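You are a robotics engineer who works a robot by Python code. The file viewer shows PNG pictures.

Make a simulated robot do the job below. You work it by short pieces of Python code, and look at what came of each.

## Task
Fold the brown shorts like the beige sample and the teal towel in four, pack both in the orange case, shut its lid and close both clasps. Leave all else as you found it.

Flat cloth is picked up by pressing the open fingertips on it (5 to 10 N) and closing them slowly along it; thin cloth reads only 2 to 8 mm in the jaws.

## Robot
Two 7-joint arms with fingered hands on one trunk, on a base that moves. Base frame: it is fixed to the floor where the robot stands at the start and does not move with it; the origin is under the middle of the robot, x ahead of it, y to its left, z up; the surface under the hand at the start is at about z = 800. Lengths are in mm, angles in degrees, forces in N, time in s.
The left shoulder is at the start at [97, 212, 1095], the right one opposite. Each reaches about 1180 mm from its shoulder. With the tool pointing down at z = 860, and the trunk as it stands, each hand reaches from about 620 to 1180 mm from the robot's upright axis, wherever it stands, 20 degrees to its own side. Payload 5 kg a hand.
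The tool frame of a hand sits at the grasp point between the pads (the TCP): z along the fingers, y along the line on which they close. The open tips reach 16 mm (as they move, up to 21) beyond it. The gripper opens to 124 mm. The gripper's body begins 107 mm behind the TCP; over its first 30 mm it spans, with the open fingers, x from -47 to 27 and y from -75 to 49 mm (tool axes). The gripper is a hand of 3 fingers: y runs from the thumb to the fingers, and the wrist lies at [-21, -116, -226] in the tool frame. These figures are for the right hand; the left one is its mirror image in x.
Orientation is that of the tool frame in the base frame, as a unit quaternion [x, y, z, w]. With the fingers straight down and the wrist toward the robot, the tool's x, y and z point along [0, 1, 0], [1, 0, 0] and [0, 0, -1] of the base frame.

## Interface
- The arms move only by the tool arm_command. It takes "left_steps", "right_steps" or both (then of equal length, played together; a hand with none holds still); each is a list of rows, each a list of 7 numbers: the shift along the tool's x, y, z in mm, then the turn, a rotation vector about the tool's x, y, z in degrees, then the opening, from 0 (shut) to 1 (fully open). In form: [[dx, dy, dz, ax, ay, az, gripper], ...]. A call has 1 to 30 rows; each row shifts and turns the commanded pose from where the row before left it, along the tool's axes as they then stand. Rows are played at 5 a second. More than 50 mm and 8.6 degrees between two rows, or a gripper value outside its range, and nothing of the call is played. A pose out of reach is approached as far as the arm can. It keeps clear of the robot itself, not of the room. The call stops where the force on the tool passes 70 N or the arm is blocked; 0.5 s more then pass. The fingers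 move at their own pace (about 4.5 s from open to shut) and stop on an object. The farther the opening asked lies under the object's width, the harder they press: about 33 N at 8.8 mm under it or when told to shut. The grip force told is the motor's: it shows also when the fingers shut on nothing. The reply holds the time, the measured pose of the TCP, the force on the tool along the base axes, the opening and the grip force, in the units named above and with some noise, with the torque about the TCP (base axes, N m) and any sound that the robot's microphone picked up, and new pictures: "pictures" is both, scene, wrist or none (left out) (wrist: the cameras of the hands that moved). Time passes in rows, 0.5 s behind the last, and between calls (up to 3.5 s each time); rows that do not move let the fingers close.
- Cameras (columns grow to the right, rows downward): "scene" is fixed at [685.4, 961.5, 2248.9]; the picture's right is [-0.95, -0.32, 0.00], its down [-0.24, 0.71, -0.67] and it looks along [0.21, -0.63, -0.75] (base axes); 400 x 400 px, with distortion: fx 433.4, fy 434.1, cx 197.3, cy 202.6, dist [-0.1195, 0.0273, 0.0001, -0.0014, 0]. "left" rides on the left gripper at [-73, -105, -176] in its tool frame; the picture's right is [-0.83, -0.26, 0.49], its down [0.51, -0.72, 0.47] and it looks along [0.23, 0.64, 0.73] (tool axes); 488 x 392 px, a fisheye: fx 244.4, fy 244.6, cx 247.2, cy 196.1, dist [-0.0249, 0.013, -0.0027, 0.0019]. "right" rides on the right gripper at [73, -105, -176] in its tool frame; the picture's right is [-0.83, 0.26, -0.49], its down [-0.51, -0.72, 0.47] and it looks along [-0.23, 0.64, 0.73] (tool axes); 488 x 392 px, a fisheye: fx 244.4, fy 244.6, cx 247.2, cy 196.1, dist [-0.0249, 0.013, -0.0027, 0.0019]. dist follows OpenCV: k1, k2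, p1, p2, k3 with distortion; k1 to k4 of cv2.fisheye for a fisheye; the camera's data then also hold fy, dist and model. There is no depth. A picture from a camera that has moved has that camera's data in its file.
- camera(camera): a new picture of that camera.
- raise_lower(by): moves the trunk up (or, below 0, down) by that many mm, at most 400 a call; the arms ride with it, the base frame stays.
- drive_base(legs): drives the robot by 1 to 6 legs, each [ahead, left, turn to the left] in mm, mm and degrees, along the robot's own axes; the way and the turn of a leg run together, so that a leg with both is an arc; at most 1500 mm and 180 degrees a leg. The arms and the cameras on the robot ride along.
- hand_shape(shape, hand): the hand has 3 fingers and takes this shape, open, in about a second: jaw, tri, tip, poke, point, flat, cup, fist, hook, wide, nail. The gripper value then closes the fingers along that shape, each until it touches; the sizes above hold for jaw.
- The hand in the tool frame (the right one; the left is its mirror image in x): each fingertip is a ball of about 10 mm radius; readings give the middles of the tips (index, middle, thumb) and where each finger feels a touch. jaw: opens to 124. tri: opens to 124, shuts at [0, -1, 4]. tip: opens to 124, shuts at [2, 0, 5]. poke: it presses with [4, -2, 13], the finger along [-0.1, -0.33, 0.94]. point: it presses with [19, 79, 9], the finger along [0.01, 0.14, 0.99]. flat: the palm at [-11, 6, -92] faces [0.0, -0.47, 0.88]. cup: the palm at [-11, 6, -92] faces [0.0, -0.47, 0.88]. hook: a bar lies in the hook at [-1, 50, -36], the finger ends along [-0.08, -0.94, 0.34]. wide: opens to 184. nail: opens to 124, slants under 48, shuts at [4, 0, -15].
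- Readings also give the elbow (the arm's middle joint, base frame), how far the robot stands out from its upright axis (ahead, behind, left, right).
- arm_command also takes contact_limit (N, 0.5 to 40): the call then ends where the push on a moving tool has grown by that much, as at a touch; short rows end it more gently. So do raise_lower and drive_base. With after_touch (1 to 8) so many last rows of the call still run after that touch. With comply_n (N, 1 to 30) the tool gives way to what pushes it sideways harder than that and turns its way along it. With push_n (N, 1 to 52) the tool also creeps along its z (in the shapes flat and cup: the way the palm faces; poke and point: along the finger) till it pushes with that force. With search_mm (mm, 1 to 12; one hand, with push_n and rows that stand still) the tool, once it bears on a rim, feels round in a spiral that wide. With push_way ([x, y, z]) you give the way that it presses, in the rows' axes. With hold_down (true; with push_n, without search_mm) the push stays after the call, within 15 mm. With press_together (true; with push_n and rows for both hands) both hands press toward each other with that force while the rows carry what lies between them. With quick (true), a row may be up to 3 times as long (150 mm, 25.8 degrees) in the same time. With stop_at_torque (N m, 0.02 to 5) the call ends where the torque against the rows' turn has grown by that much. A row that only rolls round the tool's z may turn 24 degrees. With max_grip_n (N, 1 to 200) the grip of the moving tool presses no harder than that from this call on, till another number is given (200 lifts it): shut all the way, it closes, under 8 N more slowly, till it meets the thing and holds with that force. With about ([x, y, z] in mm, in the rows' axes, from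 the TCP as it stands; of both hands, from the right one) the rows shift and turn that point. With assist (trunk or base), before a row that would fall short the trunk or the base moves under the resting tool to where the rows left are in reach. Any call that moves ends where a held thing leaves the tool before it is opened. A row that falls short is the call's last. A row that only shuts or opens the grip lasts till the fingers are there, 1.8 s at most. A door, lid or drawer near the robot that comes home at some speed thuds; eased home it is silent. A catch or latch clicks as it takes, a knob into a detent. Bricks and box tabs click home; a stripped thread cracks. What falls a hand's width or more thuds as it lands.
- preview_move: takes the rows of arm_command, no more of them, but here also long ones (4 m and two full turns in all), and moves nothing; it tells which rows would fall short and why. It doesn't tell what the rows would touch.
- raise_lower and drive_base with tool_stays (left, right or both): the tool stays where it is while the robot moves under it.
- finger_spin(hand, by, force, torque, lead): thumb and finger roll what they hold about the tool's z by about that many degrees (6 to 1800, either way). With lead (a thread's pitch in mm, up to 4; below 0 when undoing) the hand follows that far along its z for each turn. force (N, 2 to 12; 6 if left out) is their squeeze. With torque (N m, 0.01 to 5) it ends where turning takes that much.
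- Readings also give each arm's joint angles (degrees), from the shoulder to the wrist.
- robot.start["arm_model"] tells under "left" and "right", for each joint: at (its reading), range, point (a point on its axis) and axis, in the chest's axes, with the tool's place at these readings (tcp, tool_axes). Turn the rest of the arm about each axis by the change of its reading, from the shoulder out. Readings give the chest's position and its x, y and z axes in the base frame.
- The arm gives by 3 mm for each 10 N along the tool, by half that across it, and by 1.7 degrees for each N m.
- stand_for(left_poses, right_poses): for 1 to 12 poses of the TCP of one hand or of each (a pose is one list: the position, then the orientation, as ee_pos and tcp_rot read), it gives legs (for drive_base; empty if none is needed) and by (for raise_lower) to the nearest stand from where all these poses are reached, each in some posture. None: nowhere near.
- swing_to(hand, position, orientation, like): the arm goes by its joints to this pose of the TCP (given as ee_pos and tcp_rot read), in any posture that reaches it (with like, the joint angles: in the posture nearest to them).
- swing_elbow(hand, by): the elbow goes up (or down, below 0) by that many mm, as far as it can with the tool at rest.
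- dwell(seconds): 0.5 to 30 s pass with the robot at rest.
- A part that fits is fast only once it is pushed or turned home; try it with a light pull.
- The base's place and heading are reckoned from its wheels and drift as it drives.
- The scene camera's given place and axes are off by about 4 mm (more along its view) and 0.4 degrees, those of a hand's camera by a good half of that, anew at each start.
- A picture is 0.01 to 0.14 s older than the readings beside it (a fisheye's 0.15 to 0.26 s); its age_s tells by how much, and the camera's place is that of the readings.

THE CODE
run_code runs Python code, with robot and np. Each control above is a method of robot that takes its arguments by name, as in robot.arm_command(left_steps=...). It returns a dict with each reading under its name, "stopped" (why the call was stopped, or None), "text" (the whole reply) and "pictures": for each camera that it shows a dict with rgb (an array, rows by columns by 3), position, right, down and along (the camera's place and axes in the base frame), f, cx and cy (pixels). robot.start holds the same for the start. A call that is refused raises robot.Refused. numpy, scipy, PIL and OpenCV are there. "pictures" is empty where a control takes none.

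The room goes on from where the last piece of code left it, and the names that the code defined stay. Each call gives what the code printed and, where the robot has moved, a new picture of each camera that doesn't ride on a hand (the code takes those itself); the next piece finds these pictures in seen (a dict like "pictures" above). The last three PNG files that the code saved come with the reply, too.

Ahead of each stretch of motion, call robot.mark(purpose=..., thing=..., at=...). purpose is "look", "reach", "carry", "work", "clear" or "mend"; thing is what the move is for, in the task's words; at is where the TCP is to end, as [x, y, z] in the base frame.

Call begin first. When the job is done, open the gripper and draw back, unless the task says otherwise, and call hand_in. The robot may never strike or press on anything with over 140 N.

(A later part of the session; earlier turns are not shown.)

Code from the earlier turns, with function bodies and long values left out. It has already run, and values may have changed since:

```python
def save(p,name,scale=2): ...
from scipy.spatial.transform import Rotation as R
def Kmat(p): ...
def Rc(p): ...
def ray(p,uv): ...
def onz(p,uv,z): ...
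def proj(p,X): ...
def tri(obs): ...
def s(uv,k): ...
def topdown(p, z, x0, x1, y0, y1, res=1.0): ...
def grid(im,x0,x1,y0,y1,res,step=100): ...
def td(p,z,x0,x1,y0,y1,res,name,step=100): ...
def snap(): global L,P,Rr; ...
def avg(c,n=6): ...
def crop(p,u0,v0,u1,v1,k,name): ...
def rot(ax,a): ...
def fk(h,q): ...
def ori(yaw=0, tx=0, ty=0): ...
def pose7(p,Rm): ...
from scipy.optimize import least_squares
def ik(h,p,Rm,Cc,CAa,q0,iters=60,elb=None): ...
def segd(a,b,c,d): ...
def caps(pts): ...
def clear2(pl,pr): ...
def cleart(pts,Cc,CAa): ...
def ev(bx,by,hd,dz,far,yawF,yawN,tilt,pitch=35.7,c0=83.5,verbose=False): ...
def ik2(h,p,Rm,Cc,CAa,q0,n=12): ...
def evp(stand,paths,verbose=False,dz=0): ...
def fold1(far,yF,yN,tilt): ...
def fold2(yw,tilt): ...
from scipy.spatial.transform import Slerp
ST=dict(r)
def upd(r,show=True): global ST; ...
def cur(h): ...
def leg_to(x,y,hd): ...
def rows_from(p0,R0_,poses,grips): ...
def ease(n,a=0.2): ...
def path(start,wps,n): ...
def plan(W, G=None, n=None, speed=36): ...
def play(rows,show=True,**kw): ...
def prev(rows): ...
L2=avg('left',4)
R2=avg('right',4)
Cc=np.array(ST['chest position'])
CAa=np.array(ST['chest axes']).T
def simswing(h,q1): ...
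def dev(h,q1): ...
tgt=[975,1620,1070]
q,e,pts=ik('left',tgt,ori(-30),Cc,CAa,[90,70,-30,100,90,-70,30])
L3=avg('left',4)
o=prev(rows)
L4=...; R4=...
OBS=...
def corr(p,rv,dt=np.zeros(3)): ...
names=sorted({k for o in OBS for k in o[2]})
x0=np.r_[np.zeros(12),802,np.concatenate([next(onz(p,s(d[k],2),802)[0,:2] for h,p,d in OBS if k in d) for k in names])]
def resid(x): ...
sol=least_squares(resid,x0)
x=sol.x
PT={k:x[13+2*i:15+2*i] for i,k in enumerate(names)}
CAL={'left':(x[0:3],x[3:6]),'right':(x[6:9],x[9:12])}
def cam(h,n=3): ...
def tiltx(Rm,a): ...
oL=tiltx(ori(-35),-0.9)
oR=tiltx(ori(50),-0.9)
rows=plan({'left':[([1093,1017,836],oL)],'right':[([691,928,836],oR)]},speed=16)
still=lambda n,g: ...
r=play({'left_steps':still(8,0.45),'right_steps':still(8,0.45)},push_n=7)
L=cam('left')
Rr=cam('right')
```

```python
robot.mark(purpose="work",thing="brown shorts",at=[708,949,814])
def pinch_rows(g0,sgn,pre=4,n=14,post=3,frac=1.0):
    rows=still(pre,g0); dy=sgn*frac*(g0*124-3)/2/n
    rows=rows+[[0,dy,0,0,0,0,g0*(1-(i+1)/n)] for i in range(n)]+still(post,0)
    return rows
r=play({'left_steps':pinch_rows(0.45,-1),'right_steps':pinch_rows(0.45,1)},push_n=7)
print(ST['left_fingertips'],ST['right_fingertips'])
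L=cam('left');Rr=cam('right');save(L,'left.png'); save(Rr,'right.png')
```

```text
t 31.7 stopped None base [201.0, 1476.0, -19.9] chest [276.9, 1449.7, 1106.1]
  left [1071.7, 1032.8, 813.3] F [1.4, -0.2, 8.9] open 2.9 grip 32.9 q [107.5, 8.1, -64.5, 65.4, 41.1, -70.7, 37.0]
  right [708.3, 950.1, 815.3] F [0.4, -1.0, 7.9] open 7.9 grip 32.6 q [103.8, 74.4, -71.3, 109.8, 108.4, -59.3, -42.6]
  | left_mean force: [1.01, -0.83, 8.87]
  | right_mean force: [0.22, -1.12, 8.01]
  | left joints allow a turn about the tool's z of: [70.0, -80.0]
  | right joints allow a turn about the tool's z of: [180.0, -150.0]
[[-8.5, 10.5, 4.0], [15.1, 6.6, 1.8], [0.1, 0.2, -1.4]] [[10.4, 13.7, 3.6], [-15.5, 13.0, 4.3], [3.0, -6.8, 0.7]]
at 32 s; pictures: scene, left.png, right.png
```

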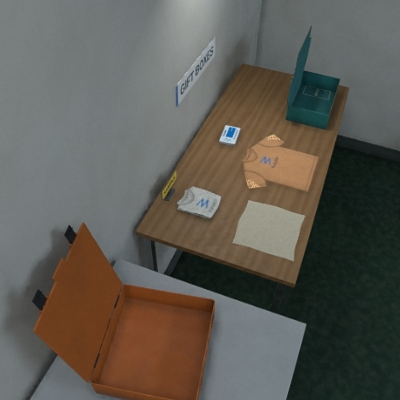

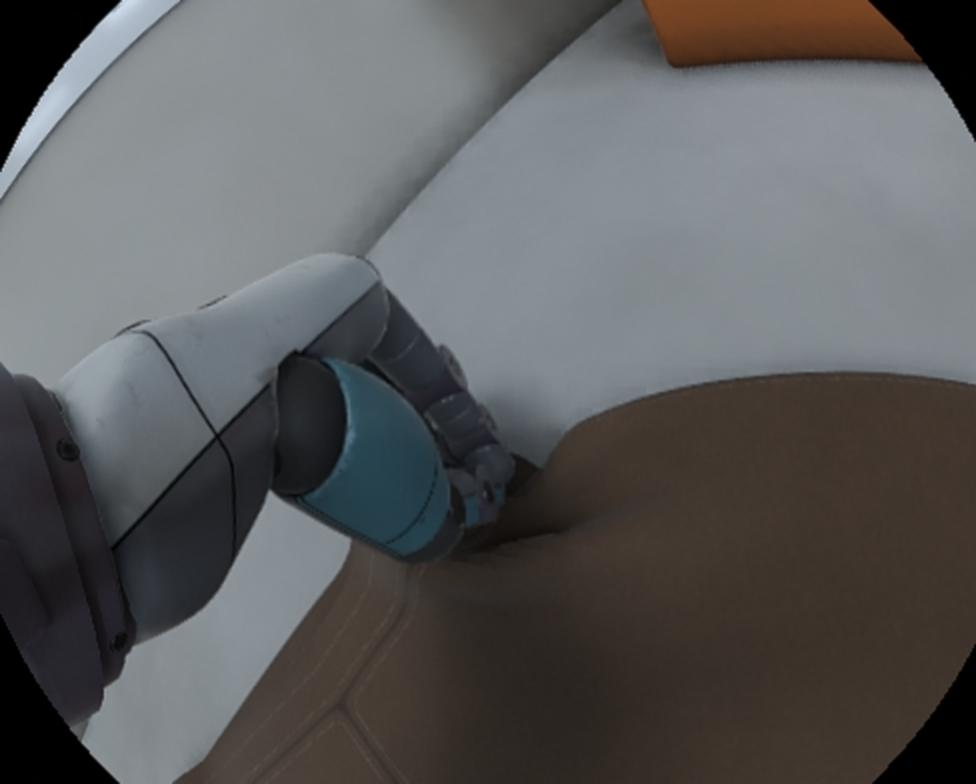

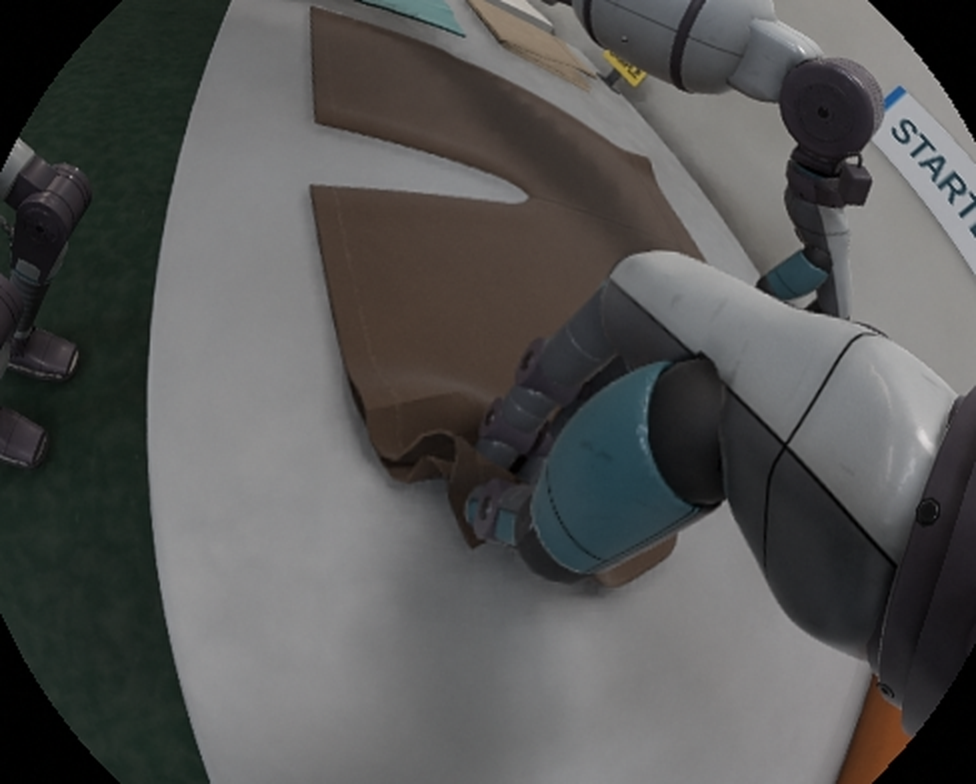

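```python
crop(L,170,180,320,320,6,'a.png')
robot.mark(purpose="work",thing="brown shorts",at=[708,960,865])
pl,ol=cur('left');pr,orr=cur('right')
rows=plan({'left':[(pl+[0,8,42],ol)],'right':[(pr+[0,10,55],orr)]},n=6)
r=play(rows); print(ST['left_fingertips'],ST['right_fingertips'])
L=cam('left');Rr=cam('right');save(L,'left.png'); save(Rr,'right.png')
```

```text
t 33.0 stopped stopped in row 5 (left hand): the held thing left the tool; the commanded pose is now the measured one base [201.0, 1476.0, -19.9] chest [278.0, 1449.1, 1106.1]
  left [1071.6, 1038.3, 839.5] F [0.4, -0.4, 0.0] open 0.0 grip 32.7 q [108.8, 8.6, -63.3, 66.6, 42.1, -73.1, 36.5]
  right [708.7, 957.1, 853.6] F [0.1, 0.3, -0.1] open 5.0 grip 33.6 q [105.9, 74.2, -68.9, 111.1, 108.7, -62.8, -39.4]
  | left joints allow a turn about the tool's z of: [80.0, -90.0]
  | right joints allow a turn about the tool's z of: [180.0, -150.0]
  | stopped in row 5 (left hand): the held thing left the tool; the commanded pose is now the measured one
[[-9.6, 1.8, 1.6], [15.7, 6.3, 2.1], [1.3, 10.2, -4.4]] [[13.0, 12.6, 4.2], [-16.5, 11.8, 5.8], [4.1, -6.6, 1.4]]
at 33 s; pictures: scene, a.png, left.png, right.png
```

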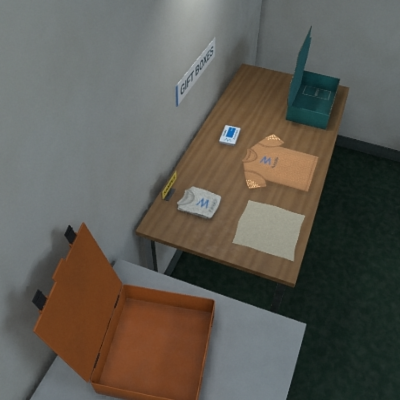

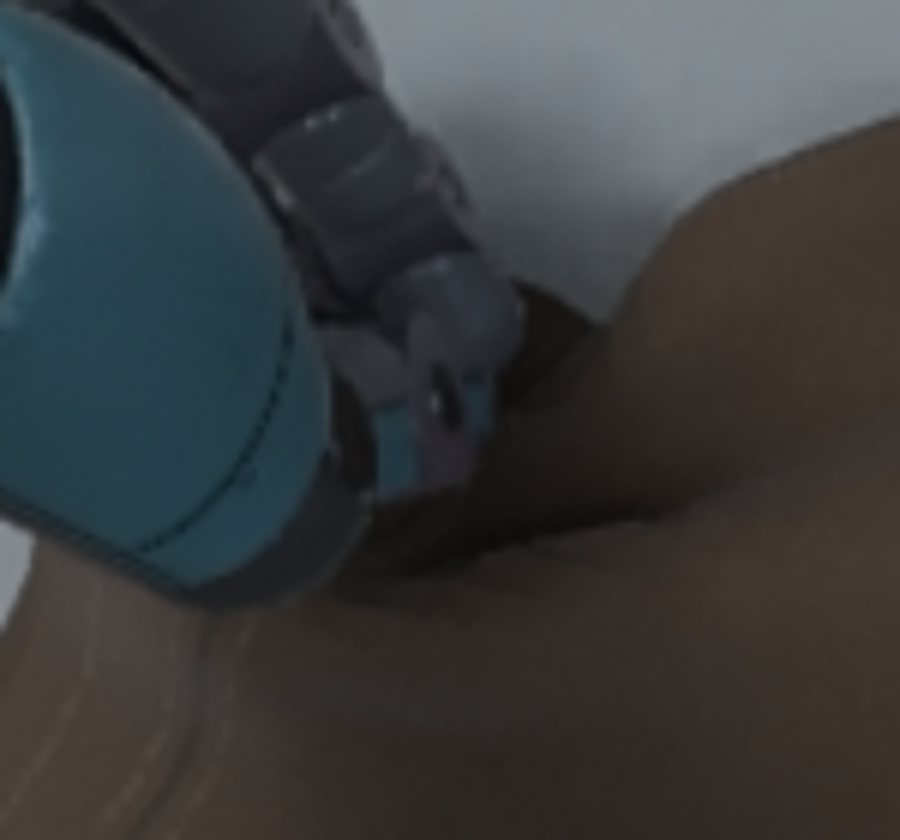

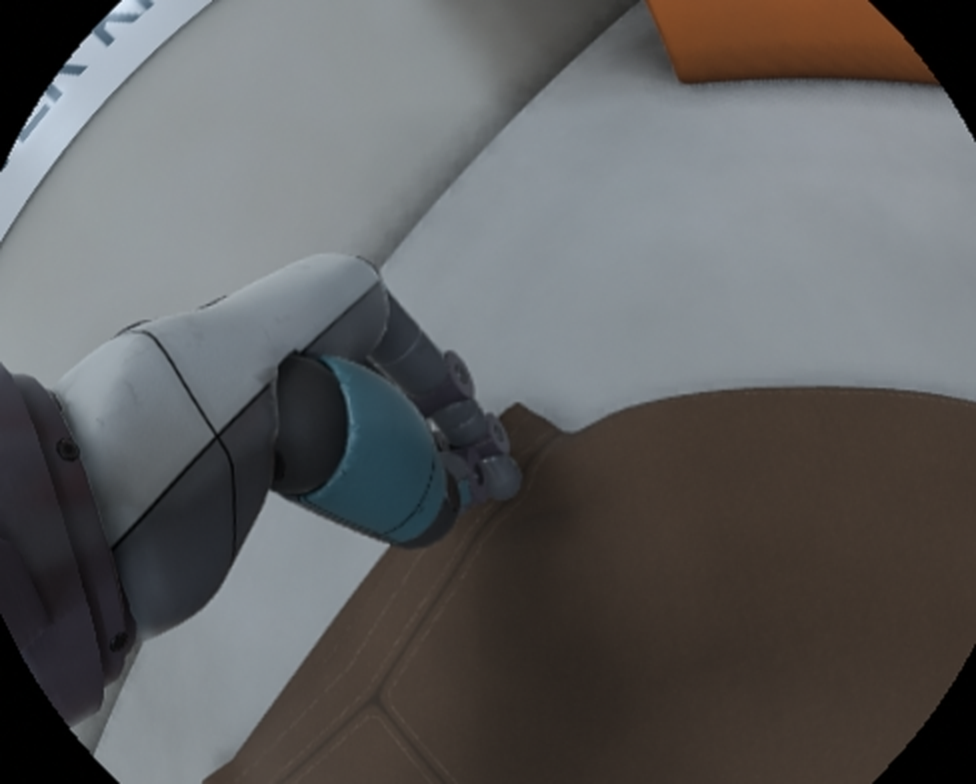

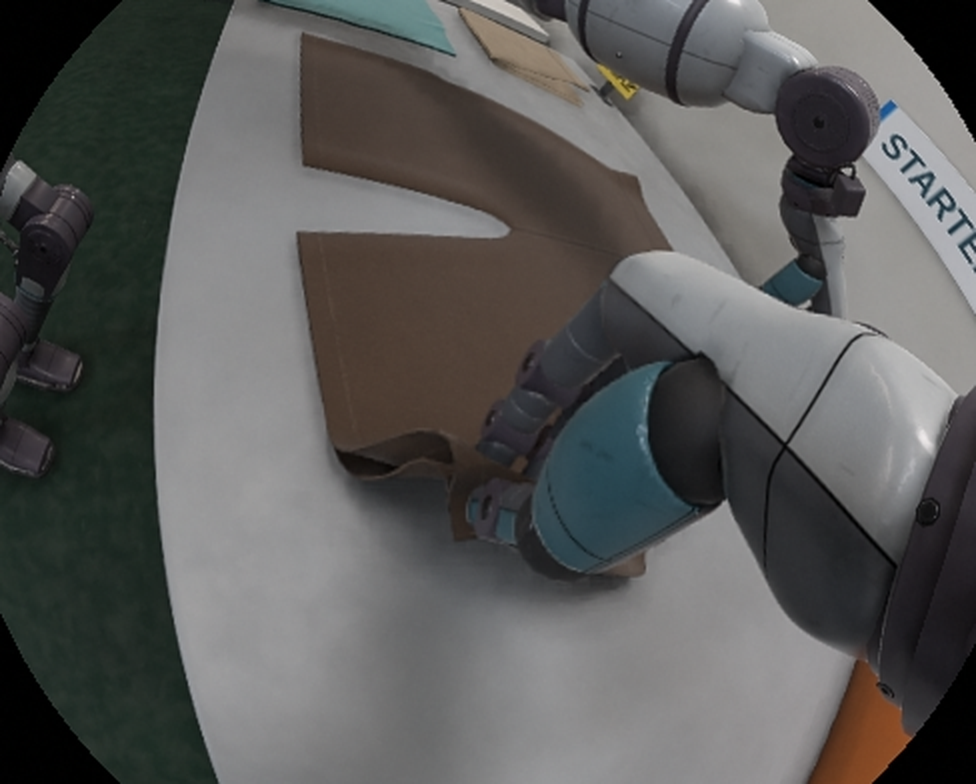

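```python
ZT=802
c=onz(L,s((518,402),2),ZT)[0]; print(c,onz(L,s((205,775),2),ZT),onz(L,s((377,700),2),ZT))
robot.mark(purpose="mend",thing="brown shorts",at=[c[0]-50,c[1]+36,815])
oL=tiltx(ori(-30),-2.5)
g=0.48
pl,ol=cur('left')
tg=np.array([c[0]-50,c[1]+36,823])
ps,_=path((pl,ol),[((pl+tg)/2+[0,0,7],oL),(tg,oL)],12)
rows={'left_steps':rows_from(pl,ol,ps,[g]*12)}
r=play(rows)
r=play({'left_steps':still(9,g)},push_n=8); print(ST['left_fingertips'])
L=cam('left');save(L,'a.png')
def close_rows(g0,g1,sgn,n,frac=1.0):
    dy=sgn*frac*(g0-g1)*124/2/n
    return [[0,dy,0,0,0,0,g0+(g1-g0)*(i+1)/n] for i in range(n)]
print([l for l in r['text'].split('\n') if 'left' in l])
```

```text
[1113.7  984.9  802. ] [[1174.9 1372.3  802. ]] [[1082.9 1174.1  802. ]]
t 35.7 stopped None base [201.0, 1476.0, -19.9] chest [278.2, 1448.8, 1106.1]
  left [1063.2, 1020.6, 822.4] F [0.0, -0.4, 0.0] open 59.4 grip 0.1 q [107.6, 6.5, -64.2, 66.3, 37.0, -73.8, 43.3]
  right [708.8, 956.9, 853.3] F [0.4, 0.3, -0.5] open 5.0 grip 33.6 q [105.9, 74.2, -68.9, 111.0, 108.8, -62.8, -39.4]
  | left joints allow a turn about the tool's z of: [80.0, -80.0]
t 37.7 stopped None base [201.0, 1476.0, -19.9] chest [277.4, 1449.4, 1106.1]
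  left [1063.5, 1020.9, 814.7] F [0.9, 0.2, 8.5] open 60.5 grip 0.0 q [107.0, 6.4, -64.2, 65.9, 36.5, -73.2, 43.1]
  right [708.2, 957.2, 853.8] F [0.0, 0.2, -0.4] open 5.0 grip 33.0 q [105.9, 74.2, -68.9, 111.0, 108.7, -62.8, -39.4]
  | left_mean force: [0.42, -0.05, 5.22]
  | right_mean force: [0.05, 0.36, -0.19]
  | left joints allow a turn about the tool's z of: [80.0, -80.0]
[[-9.2, 39.8, 4.9], [15.1, 40.0, 4.0], [0.2, -40.5, 2.8]]
['left_ee_pos: [1063.5, 1020.9, 814.7]', 'left_tcp_rot: [0.867, 0.499, 0.01, 0.016]', 'left_contact_force: [0.9, 0.2, 8.5]', 'left_mean force: [0.42, -0.05, 5.22]', 'left_wrist_torque: [0.27, 0.35, -0.03]', 'left_opening: 60.5', 'left_grasp_force: 0.0', 'left_shape: jaw', 'left_fingertips: [[-9.2, 39.8, 4.9], [15.1, 40.0, 4.0], [0.2, -40.5, 2.8]]', 'left_joint angles: [107.0, 6.4, -64.2, 65.9, 36.5, -73.2, 43.1]', 'left_elbow: [803.9, 1505.1, 954.9]', "left joints allow a turn about the tool's z of: [80.0, -80.0]", 'trunk travel left (down, up): [-283.0, 280.0]']
at 38 s; pictures: scene, a.png
```

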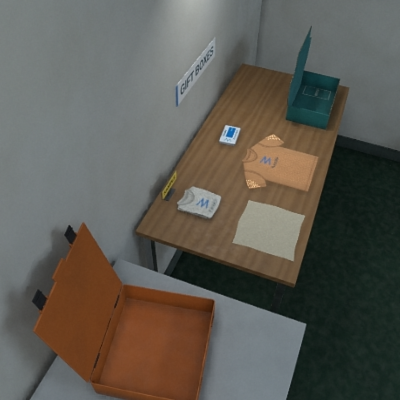

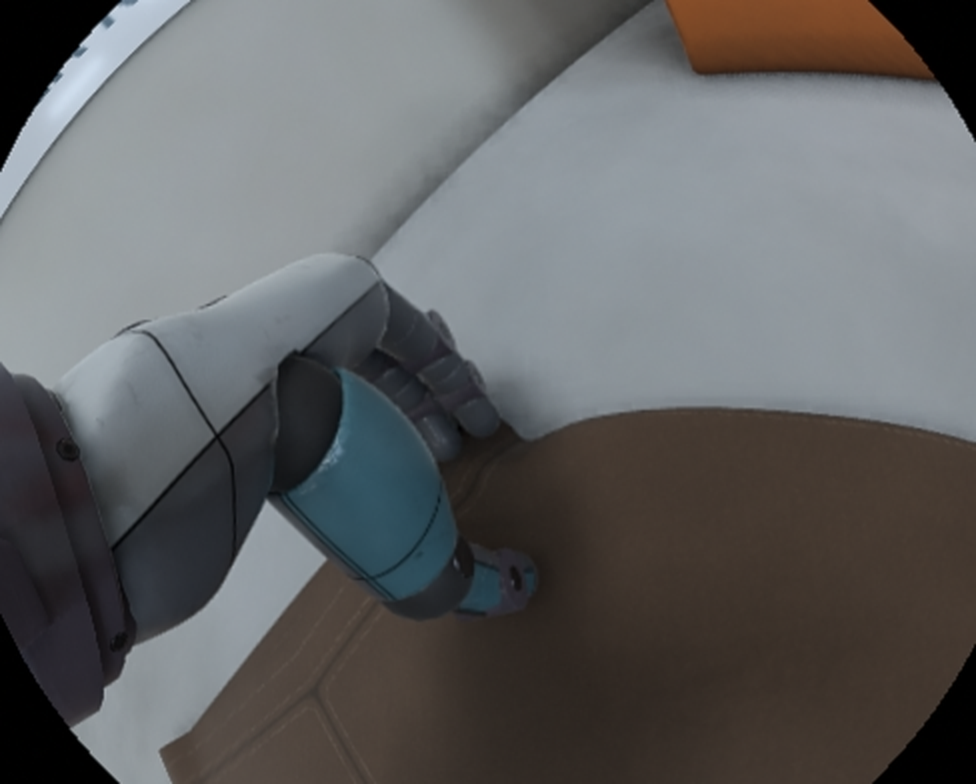

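```python
r=play({'left_steps':close_rows(0.48,0.30,-1,6)},push_n=8); print(ST['left_fingertips'],ST['left_wrist_torque'])
L=cam('left');crop(L,150,160,350,360,5,'a.png')
```

```text
t 39.4 stopped None base [201.0, 1475.9, -19.9] chest [277.0, 1449.5, 1106.1]
  left [1054.9, 1025.8, 813.7] F [2.0, -2.2, 12.6] open 36.7 grip 0.1 q [106.2, 7.5, -64.2, 68.8, 35.7, -74.0, 44.4]
  right [707.8, 957.3, 853.7] F [0.1, 0.5, -0.2] open 5.0 grip 33.3 q [105.9, 74.2, -68.9, 111.0, 108.7, -62.8, -39.4]
  | left joints allow a turn about the tool's z of: [90.0, -80.0]
[[-8.2, 29.8, 5.2], [15.8, 27.9, 5.5], [0.2, -26.6, 3.0]] [0.22, 0.24, 0.02]
at 40 s; pictures: scene, a.png
```

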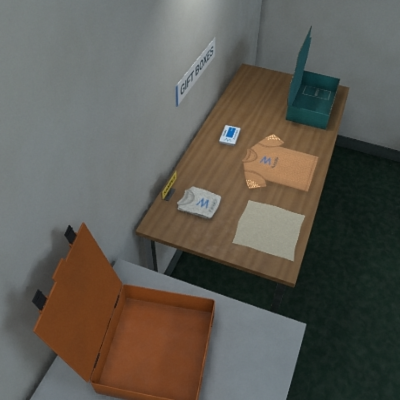

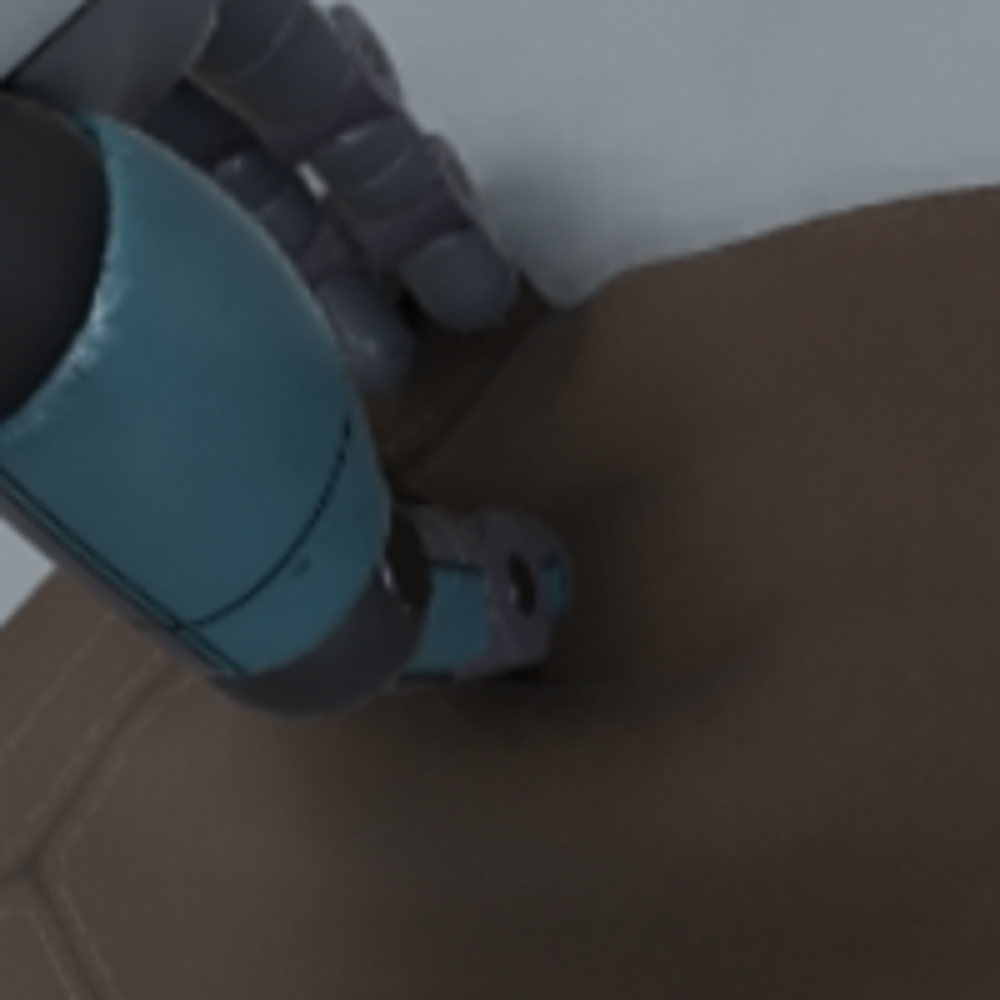

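```python
r=play({'left_steps':close_rows(0.30,0.14,-1,6)},push_n=8,max_grip_n=18); print(ST['left_fingertips'],ST['left_wrist_torque'])
L=cam('left');crop(L,150,160,350,360,5,'a.png')
```

```text
t 41.5 stopped None base [201.0, 1475.9, -19.9] chest [277.3, 1449.3, 1106.1]
  left [1045.8, 1030.2, 812.1] F [2.6, -1.4, 9.3] open 16.9 grip 7.4 q [105.5, 8.5, -64.3, 71.5, 34.9, -74.8, 45.5]
  right [708.0, 957.2, 853.5] F [0.6, 0.4, -0.2] open 5.0 grip 32.8 q [105.9, 74.2, -68.9, 111.0, 108.8, -62.8, -39.4]
  | left joints allow a turn about the tool's z of: [90.0, -90.0]
[[-7.8, 11.9, 3.6], [16.5, 17.7, 4.1], [-1.1, -11.1, 1.2]] [0.01, -0.11, -0.04]
at 42 s; pictures: scene, a.png
```

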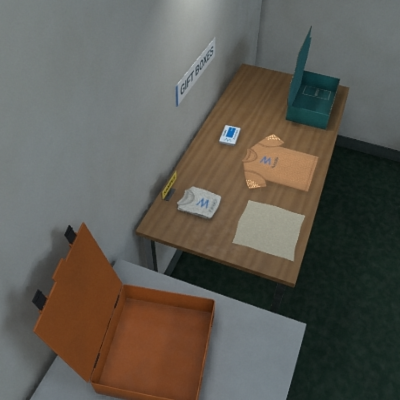

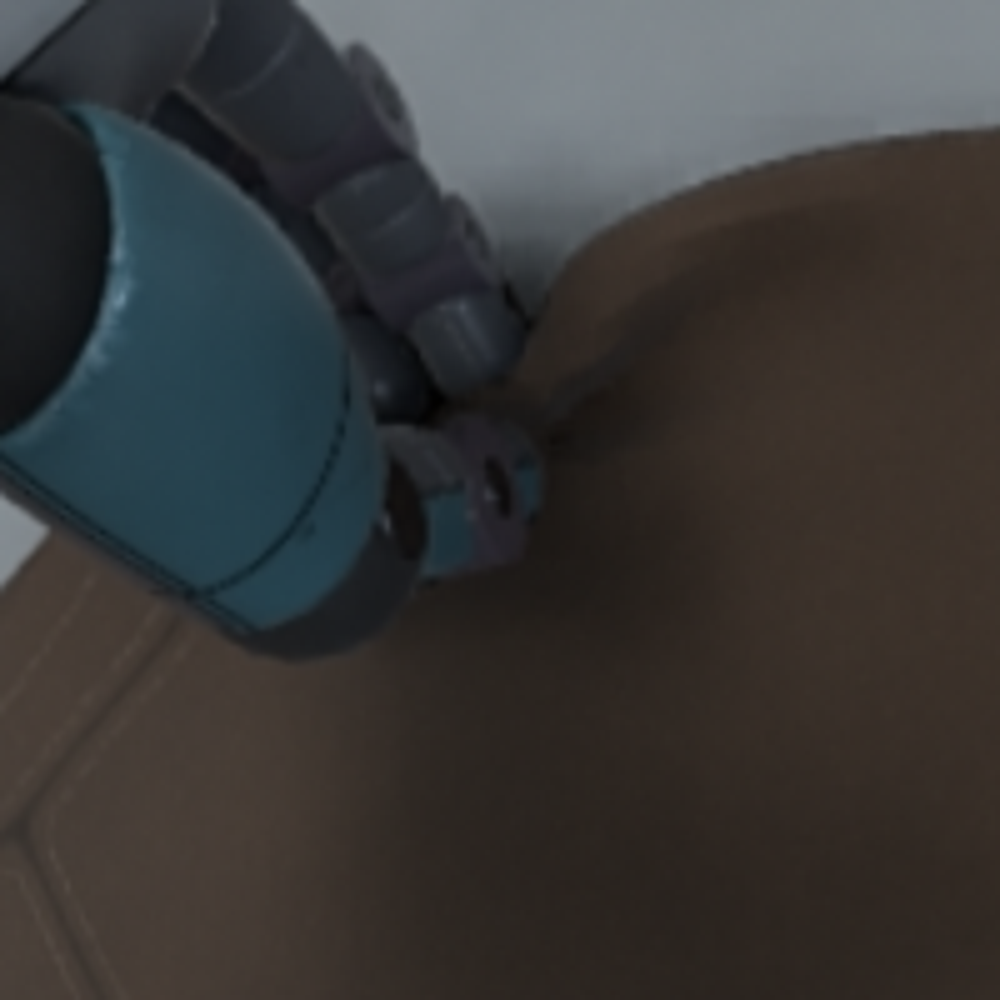

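```python
r=play({'left_steps':close_rows(0.14,0.0,-1,4,0.4)+still(3,0)},push_n=7,max_grip_n=20); print(ST['left_fingertips'],ST['left_wrist_torque'])
L=cam('left');crop(L,150,160,350,360,5,'a.png')
robot.mark(purpose="work",thing="brown shorts",at=[1055,1040,855])
pl,ol=cur('left')
r=play(plan({'left':[(pl+[8,8,42],ol)]},n=6)); print(ST['left_fingertips'])
L=cam('left');Rr=cam('right');save(L,'left.png'); save(Rr,'right.png')
```

```text
t 43.2 stopped None base [201.0, 1475.9, -19.9] chest [277.4, 1449.2, 1106.0]
  left [1042.6, 1032.7, 812.4] F [1.7, -1.9, 7.6] open 8.6 grip 20.5 q [105.3, 8.8, -64.2, 72.3, 35.0, -75.4, 45.7]
  right [708.0, 957.1, 853.5] F [0.6, 0.4, -0.3] open 5.0 grip 32.9 q [105.9, 74.2, -68.9, 111.0, 108.8, -62.8, -39.4]
  | left_mean force: [1.81, -1.63, 7.31]
  | right_mean force: [0.45, 0.46, -0.12]
  | left joints allow a turn about the tool's z of: [90.0, -90.0]
[[-7.7, 10.6, 4.4], [16.3, 11.4, 3.0], [-1.4, -9.6, 0.4]] [0.0, 0.02, -0.04]
t 45.0 stopped None base [201.0, 1476.0, -19.9] chest [278.0, 1449.1, 1106.0]
  left [1050.7, 1041.4, 849.9] F [0.4, -0.3, -0.4] open 2.9 grip 20.6 q [107.3, 9.2, -62.3, 72.7, 36.7, -77.9, 44.0]
  right [708.4, 957.1, 853.2] F [0.2, 0.5, 0.2] open 5.0 grip 32.8 q [105.9, 74.2, -68.9, 111.0, 108.8, -62.8, -39.4]
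  | left joints allow a turn about the tool's z of: [90.0, -90.0]
[[-8.8, 9.8, 3.6], [14.3, 8.8, 3.1], [-0.7, -10.0, 2.3]]
at 45 s; pictures: scene, a.png, left.png, right.png
```

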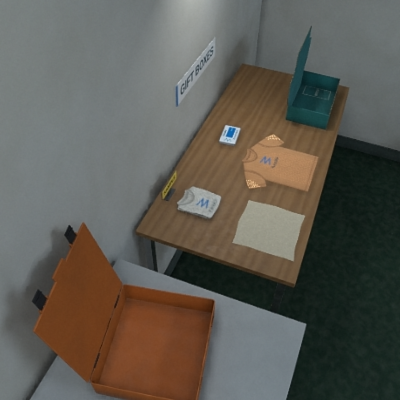

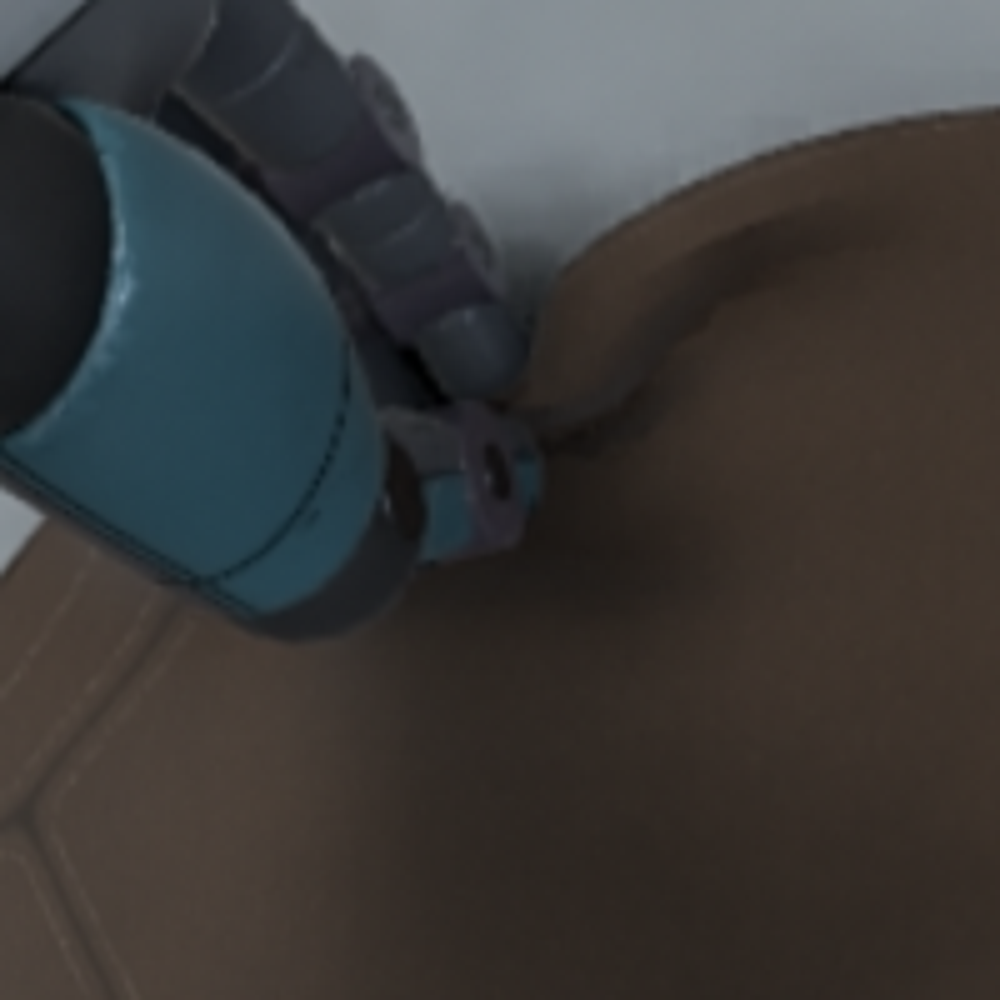

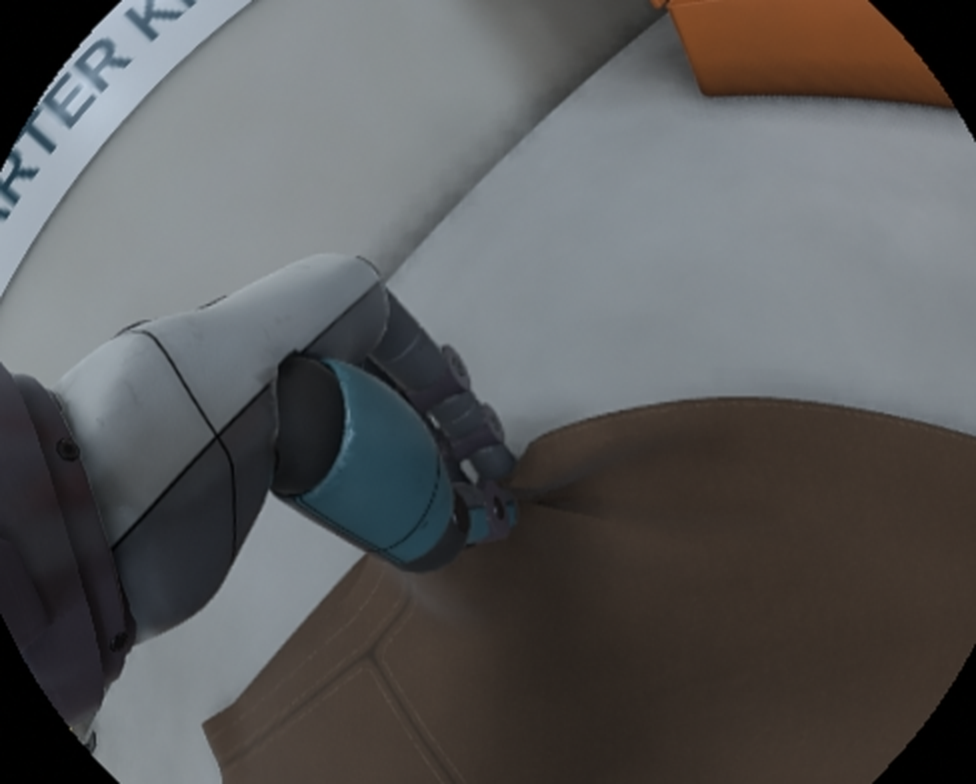

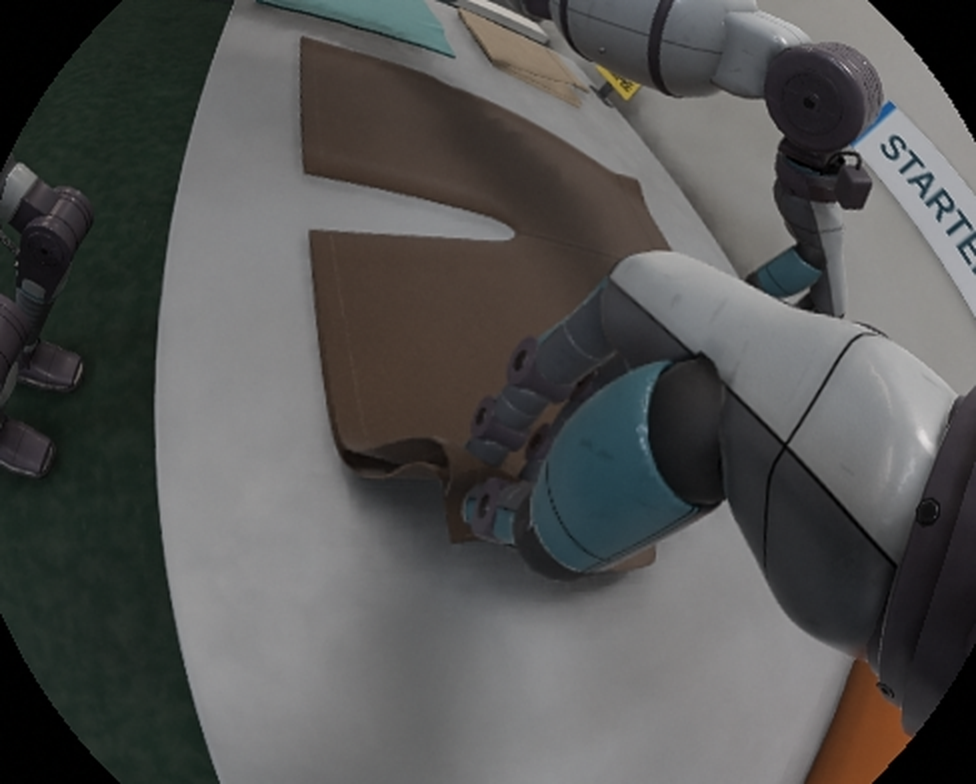

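```python
print(ST['right_fingertips'])
for k,uv in dict(waistL=(202,722),seam=(372,655)).items(): print('L',k,onz(L,s(uv,2),803))
for k,uv in dict(hemL=(301,37),hemLi=(304,173),hemRi=(309,230),crotch=(515,233),waistL=(638,178),tFR=(455,56)).items(): print('R',k,onz(Rr,s(uv,2),803))
print('before'); R4c=corr(R4,*CAL['right']); L3c=corr(L3,*CAL['left'])
for k,uv in OBS[4][2].items(): print('R4',k,onz(R4c,s(uv,2),803))
for k,uv in OBS[2][2].items(): print('L3',k,onz(L3c,s(uv,2),803))
# refit with the touched table height
OBS+=[]
def resid2(x): return np.r_[resid(x),(x[12]-803)/0.7]
sol=least_squares(resid2,sol.x); x=sol.x; print(x[:13].round(2).tolist(),sol.fun.std())
CAL={'left':(x[0:3],x[3:6]),'right':(x[6:9],x[9:12])}
PT={k:x[13+2*i:15+2*i] for i,k in enumerate(names)}; print(PT)
L=cam('left');Rr=cam('right')
for k,uv in dict(waistL=(202,722),seam=(372,655)).items(): print('L',k,onz(L,s(uv,2),803))
for k,uv in dict(hemL=(301,37),hemLi=(304,173),hemRi=(309,230),crotch=(515,233),waistL=(638,178),tFR=(455,56)).items(): print('R',k,onz(Rr,s(uv,2),803))
```

```text
[[14.0, 13.5, 5.1], [-15.6, 11.8, 5.0], [4.1, -6.6, 1.4]]
L waistL [[1176.1 1368.2  803. ]]
L seam [[1080.2 1165.9  803. ]]
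R hemL [[ 692.9 1521.1  803. ]]
R hemLi [[ 676.1 1229.4  803. ]]
R hemRi [[ 673.  1164.7  803. ]]
R crotch [[ 860.1 1186.   803. ]]
R waistL [[1199.8 1378.7  803. ]]
R tFR [[ 938.  1596.2  803. ]]
before
R4 hemR [[655.6 886.2 803. ]]
R4 hemRi [[ 668.9 1170.8  803. ]]
R4 hemLi [[ 672.5 1242.7  803. ]]
R4 hemL [[ 689.  1535.7  803. ]]
R4 crotch [[ 858.9 1193.7  803. ]]
R4 waistL [[1192.6 1395.3  803. ]]
R4 tFR [[ 933.6 1588.6  803. ]]
R4 tNR [[ 634.8 1645.5  803. ]]
L3 waistR [[1146.3  970.7  803. ]]
L3 waistL [[1167.6 1362.   803. ]]
L3 crotch [[ 858.3 1190.4  803. ]]
L3 hemL [[ 683.  1512.1  803. ]]
L3 tFR [[ 930.4 1580.3  803. ]]
[0.38, -0.15, -0.46, 4.77, 3.23, -2.9, 0.39, 0.06, -0.18, -2.17, -1.5, 6.37, 803.37] 0.8349732251820025
{'crotch': array([ 855.3, 1192.8]), 'hemL': array([ 683.7, 1515.8]), 'hemLi': array([ 669.5, 1237.6]), 'hemR': array([652.5, 886.3]), 'hemRi': array([ 665. , 1165.9]), 'tFR': array([ 927.9, 1583.3]), 'tNR': array([ 629.6, 1618.4]), 'waistL': array([1160.9, 1369.1]), 'waistR': array([1139.2,  981.4])}
L waistL [[1171.6 1367.1  803. ]]
L seam [[1076.7 1166.5  803. ]]
R hemL [[ 688.6 1509.2  803. ]]
R hemLi [[ 672.7 1224.1  803. ]]
R hemRi [[ 669.8 1160.7  803. ]]
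R crotch [[ 852.9 1181.5  803. ]]
R waistL [[1183.5 1369.2  803. ]]
R tFR [[ 927.7 1581.7  803. ]]
at 45 s; pictures: none, as the robot has not moved
```

```python
def arc(p0,R0_,p1,R1_,zf,hfrac,n,t0=None):
    # half ellipse over a fold line at height zf, from p0 to p1
    p0=np.array(p0,float);p1=np.array(p1,float); D=np.linalg.norm((p1-p0)[:2]); 
    r=D/2
    for i in range(20):
        b=hfrac*r; a0=np.arcsin(np.clip((p0[2]-zf)/b,0,1)); a1=np.pi-np.arcsin(np.clip((p1[2]-zf)/b,0,1)); r=D/(np.cos(a0)-np.cos(a1))
    sl=Slerp([0,1],R.from_matrix([R0_,R1_])); out=[]
    for u in np.clip(ease(n,0.15),0,1):
        a=a0+(a1-a0)*u; f=(np.cos(a0)-np.cos(a))/(np.cos(a0)-np.cos(a1))
        p=p0+(p1-p0)*f; p[2]=zf+b*np.sin(a); out.append((p,sl(u).as_matrix()))
    return out
def simik(h,poses,step=3):
    Cc=np.array(ST['chest position']);CAa=np.array(ST['chest axes']).T; q=ST[h+'_joint angles']
    for i,(p,o) in enumerate(poses):
        q,e,pts=ik(h,p,o,Cc,CAa,q)
        if i%step==step-1 or i==len(poses)-1: print(h,i,p,q,round(e),'elb',pts[3],'wr',pts[5])
AL=arc(*cur('left'),[1094,1318,850],ori(-35,-38),810,0.95,24)
AR=arc(*cur('right'),[736,1437,853],ori(50,-42),810,0.92,24)
rows={'left_steps':rows_from(*cur('left'),AL,[0]*24),'right_steps':rows_from(*cur('right'),AR,[0]*24)}
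prev(rows); simik('left',AL); simik('right',AR)
```

```text
24 rows; every row is in reach
left fingertips at the last pose, as now bent (base frame): [[1097.0, 1305.0, 854.0], [1109.0, 1322.0, 841.0], [1085.0, 1320.0, 846.0]]
right fingertips at the last pose, as now bent (base frame): [[735.0, 1448.0, 837.0], [756.0, 1433.0, 850.0], [730.0, 1433.0, 854.0]]
left 2 [1052.5 1052.6  875.9] [107.5  11.4 -60.4  75.8  38.  -77.6  44.1] 0 elb [ 816.6 1546.   961.8] wr [ 954.4 1145.4 1091.8]
left 5 [1057.5 1084.8  914.6] [106.8  16.2 -56.7  81.7  40.9 -76.6  44. ] 0 elb [ 823.3 1587.3  961.1] wr [ 960.9 1197.8 1121.5]
left 8 [1064.4 1129.   940. ] [104.9  22.  -52.8  87.4  44.2 -74.4  43.3] 0 elb [ 824.1 1637.6  952.8] wr [ 969.7 1261.3 1136. ]
left 11 [1072.3 1179.7  948.9] [101.5  28.1 -48.7  92.2  48.  -70.4  41.9] 0 elb [ 816.2 1693.   937.2] wr [ 980.3 1330.4 1132. ]
left 14 [1080.3 1230.3  940. ] [ 96.6  34.1 -44.8  95.7  52.2 -64.6  39.6] 0 elb [ 798.6 1748.   916.5] wr [ 990.6 1398.1 1109. ]
left 17 [1087.2 1274.6  914.7] [ 90.5  39.2 -41.3  97.5  56.7 -56.9  36.2] 0 elb [ 773.3 1796.4  893.5] wr [1000.1 1458.1 1068. ]
left 20 [1092.2 1306.8  876. ] [ 83.9  42.7 -38.7  97.4  61.7 -48.1  31.4] 0 elb [ 745.3 1831.6  870. ] wr [1007.9 1504.4 1012.3]
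left 23 [1094. 1318.  850.] [ 80.3  43.6 -37.7  96.5  64.9 -42.9  27.9] 0 elb [ 730.3 1844.   856.4] wr [1011.2 1522.9  976.2]
right 2 [709.3 973.  900.2] [110.4  72.9 -67.6 113.8 105.8 -67.5 -33.1] 0 elb [ 226.8  766.  1062.1] wr [ 649.3  880.9 1129.7]
right 5 [ 712.4 1026.4  971.4] [118.4  67.6 -66.  118.9 100.8 -75.5 -20.5] 0 elb [ 273.7  767.9 1081.4] wr [ 652.6  958.8 1209.2]
right 8 [ 716.9 1105.  1018.7] [125.5  58.2 -66.4 123.2  96.2 -82.8  -6.9] 0 elb [ 350.6  782.9 1107.6] wr [ 657.3 1062.7 1262.4]
right 11 [ 722.2 1197.1 1035.3] [131.1  45.9 -69.3 125.7  91.6 -88.5   6.5] 0 elb [ 444.1  822.5 1140. ] wr [ 662.9 1180.6 1282.1]
right 14 [ 727.5 1289.3 1018.6] [134.1  32.4 -74.4 126.   86.3 -92.5  18.1] 0 elb [ 534.3  888.5 1165.5] wr [ 668.5 1298.6 1265.9]
right 17 [ 732.  1367.8  971.2] [134.4  19.8 -81.2 124.2  80.3 -95.3  26.8] 0 elb [ 605.3  967.7 1169.3] wr [ 673.3 1403.  1216.2]
right 20 [ 735.1 1421.1  900. ] [132.2   9.7 -89.1 121.1  73.7 -96.9  32.3] 0 elb [ 651.1 1039.5 1148.6] wr [ 676.7 1481.8 1140.1]
right 23 [ 736. 1437.  853.] [130.2   5.6 -94.1 119.1  69.9 -97.3  34.2] 0 elb [ 666.5 1070.6 1129. ] wr [ 677.8 1511.7 1089.1]
at 45 s; pictures: scene
```

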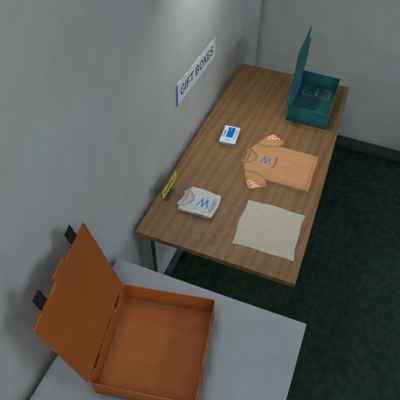

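```python
robot.mark(purpose="work",thing="brown shorts",at=[736,1437,853])
r=upd(robot.swing_elbow(hand='left',by=140)); print(ST['left_elbow'])
AL=arc(*cur('left'),[1094,1318,850],ori(-35,-38),810,0.95,24)
AR=arc(*cur('right'),[736,1437,853],ori(50,-42),810,0.92,24)
simik('left',AL,6)
rows={'left_steps':rows_from(*cur('left'),AL,[0]*24)[:16],'right_steps':rows_from(*cur('right'),AR,[0]*24)[:16]}
r=play(rows,max_grip_n=22); print(ST['left_elbow'],ST['left_fingertips'],ST['right_fingertips'])
L=cam('left');Rr=cam('right');save(L,'left.png'); save(Rr,'right.png')
```

```text
t 46.8 stopped None base [201.0, 1476.0, -19.9] chest [278.4, 1448.5, 1105.1]
  left [1050.9, 1040.5, 849.5] F [0.8, -0.5, 0.2] open 2.9 grip 19.9 q [126.0, 13.1, -93.4, 72.5, 58.3, -63.0, 58.3]
  right [708.6, 957.1, 852.9] F [0.2, -0.1, 0.2] open 5.0 grip 33.0 q [105.9, 74.2, -68.9, 111.1, 108.8, -62.9, -39.4]
[836.1, 1549.1, 1092.9]
left 5 [1057.6 1083.8  914.6] [127.7  22.2 -89.4  81.6  59.8 -59.6  59. ] 0 elb [ 845.3 1624.2 1108.7] wr [ 961.6 1196.8 1121.7]
left 11 [1072.4 1179.1  949.2] [125.8  36.9 -85.2  92.3  62.  -51.   57.5] 0 elb [ 834.3 1746.5 1096. ] wr [ 980.1 1329.7 1132.8]
left 17 [1087.2 1274.4  915. ] [118.6  50.  -83.1  97.6  65.2 -35.7  52.4] 0 elb [ 796.2 1851.  1055.8] wr [1000.3 1458.  1068.3]
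left 23 [1094. 1318.  850.] [111.1  55.2 -83.8  96.6  69.7 -20.1  46.1] 0 elb [ 769.2 1891.5 1020.1] wr [1011.1 1523.   976.1]
t 51.3 stopped None base [201.0, 1475.9, -19.9] chest [277.7, 1448.8, 1107.1]
  left [1082.3, 1247.7, 933.3] F [-0.2, -0.6, -0.4] open 0.0 grip 21.9 q [121.2, 46.4, -83.4, 96.5, 64.2, -41.4, 54.3]
  right [729.7, 1318.7, 1006.1] F [0.4, 0.5, -0.7] open 4.0 grip 21.9 q [134.4, 27.9, -76.6, 125.7, 84.2, -93.4, 21.5]
  | left joints allow a turn about the tool's z of: [190.0, -150.0]
  | right joints allow a turn about the tool's z of: [140.0, -190.0]
[809.1, 1823.1, 1071.1] [[-9.1, 10.3, 4.7], [15.8, 7.1, 4.0], [-1.2, -9.0, 2.4]] [[7.6, 13.7, 4.9], [-16.3, 11.1, 5.3], [0.9, -7.9, 1.3]]
at 52 s; pictures: scene, left.png, right.png
```

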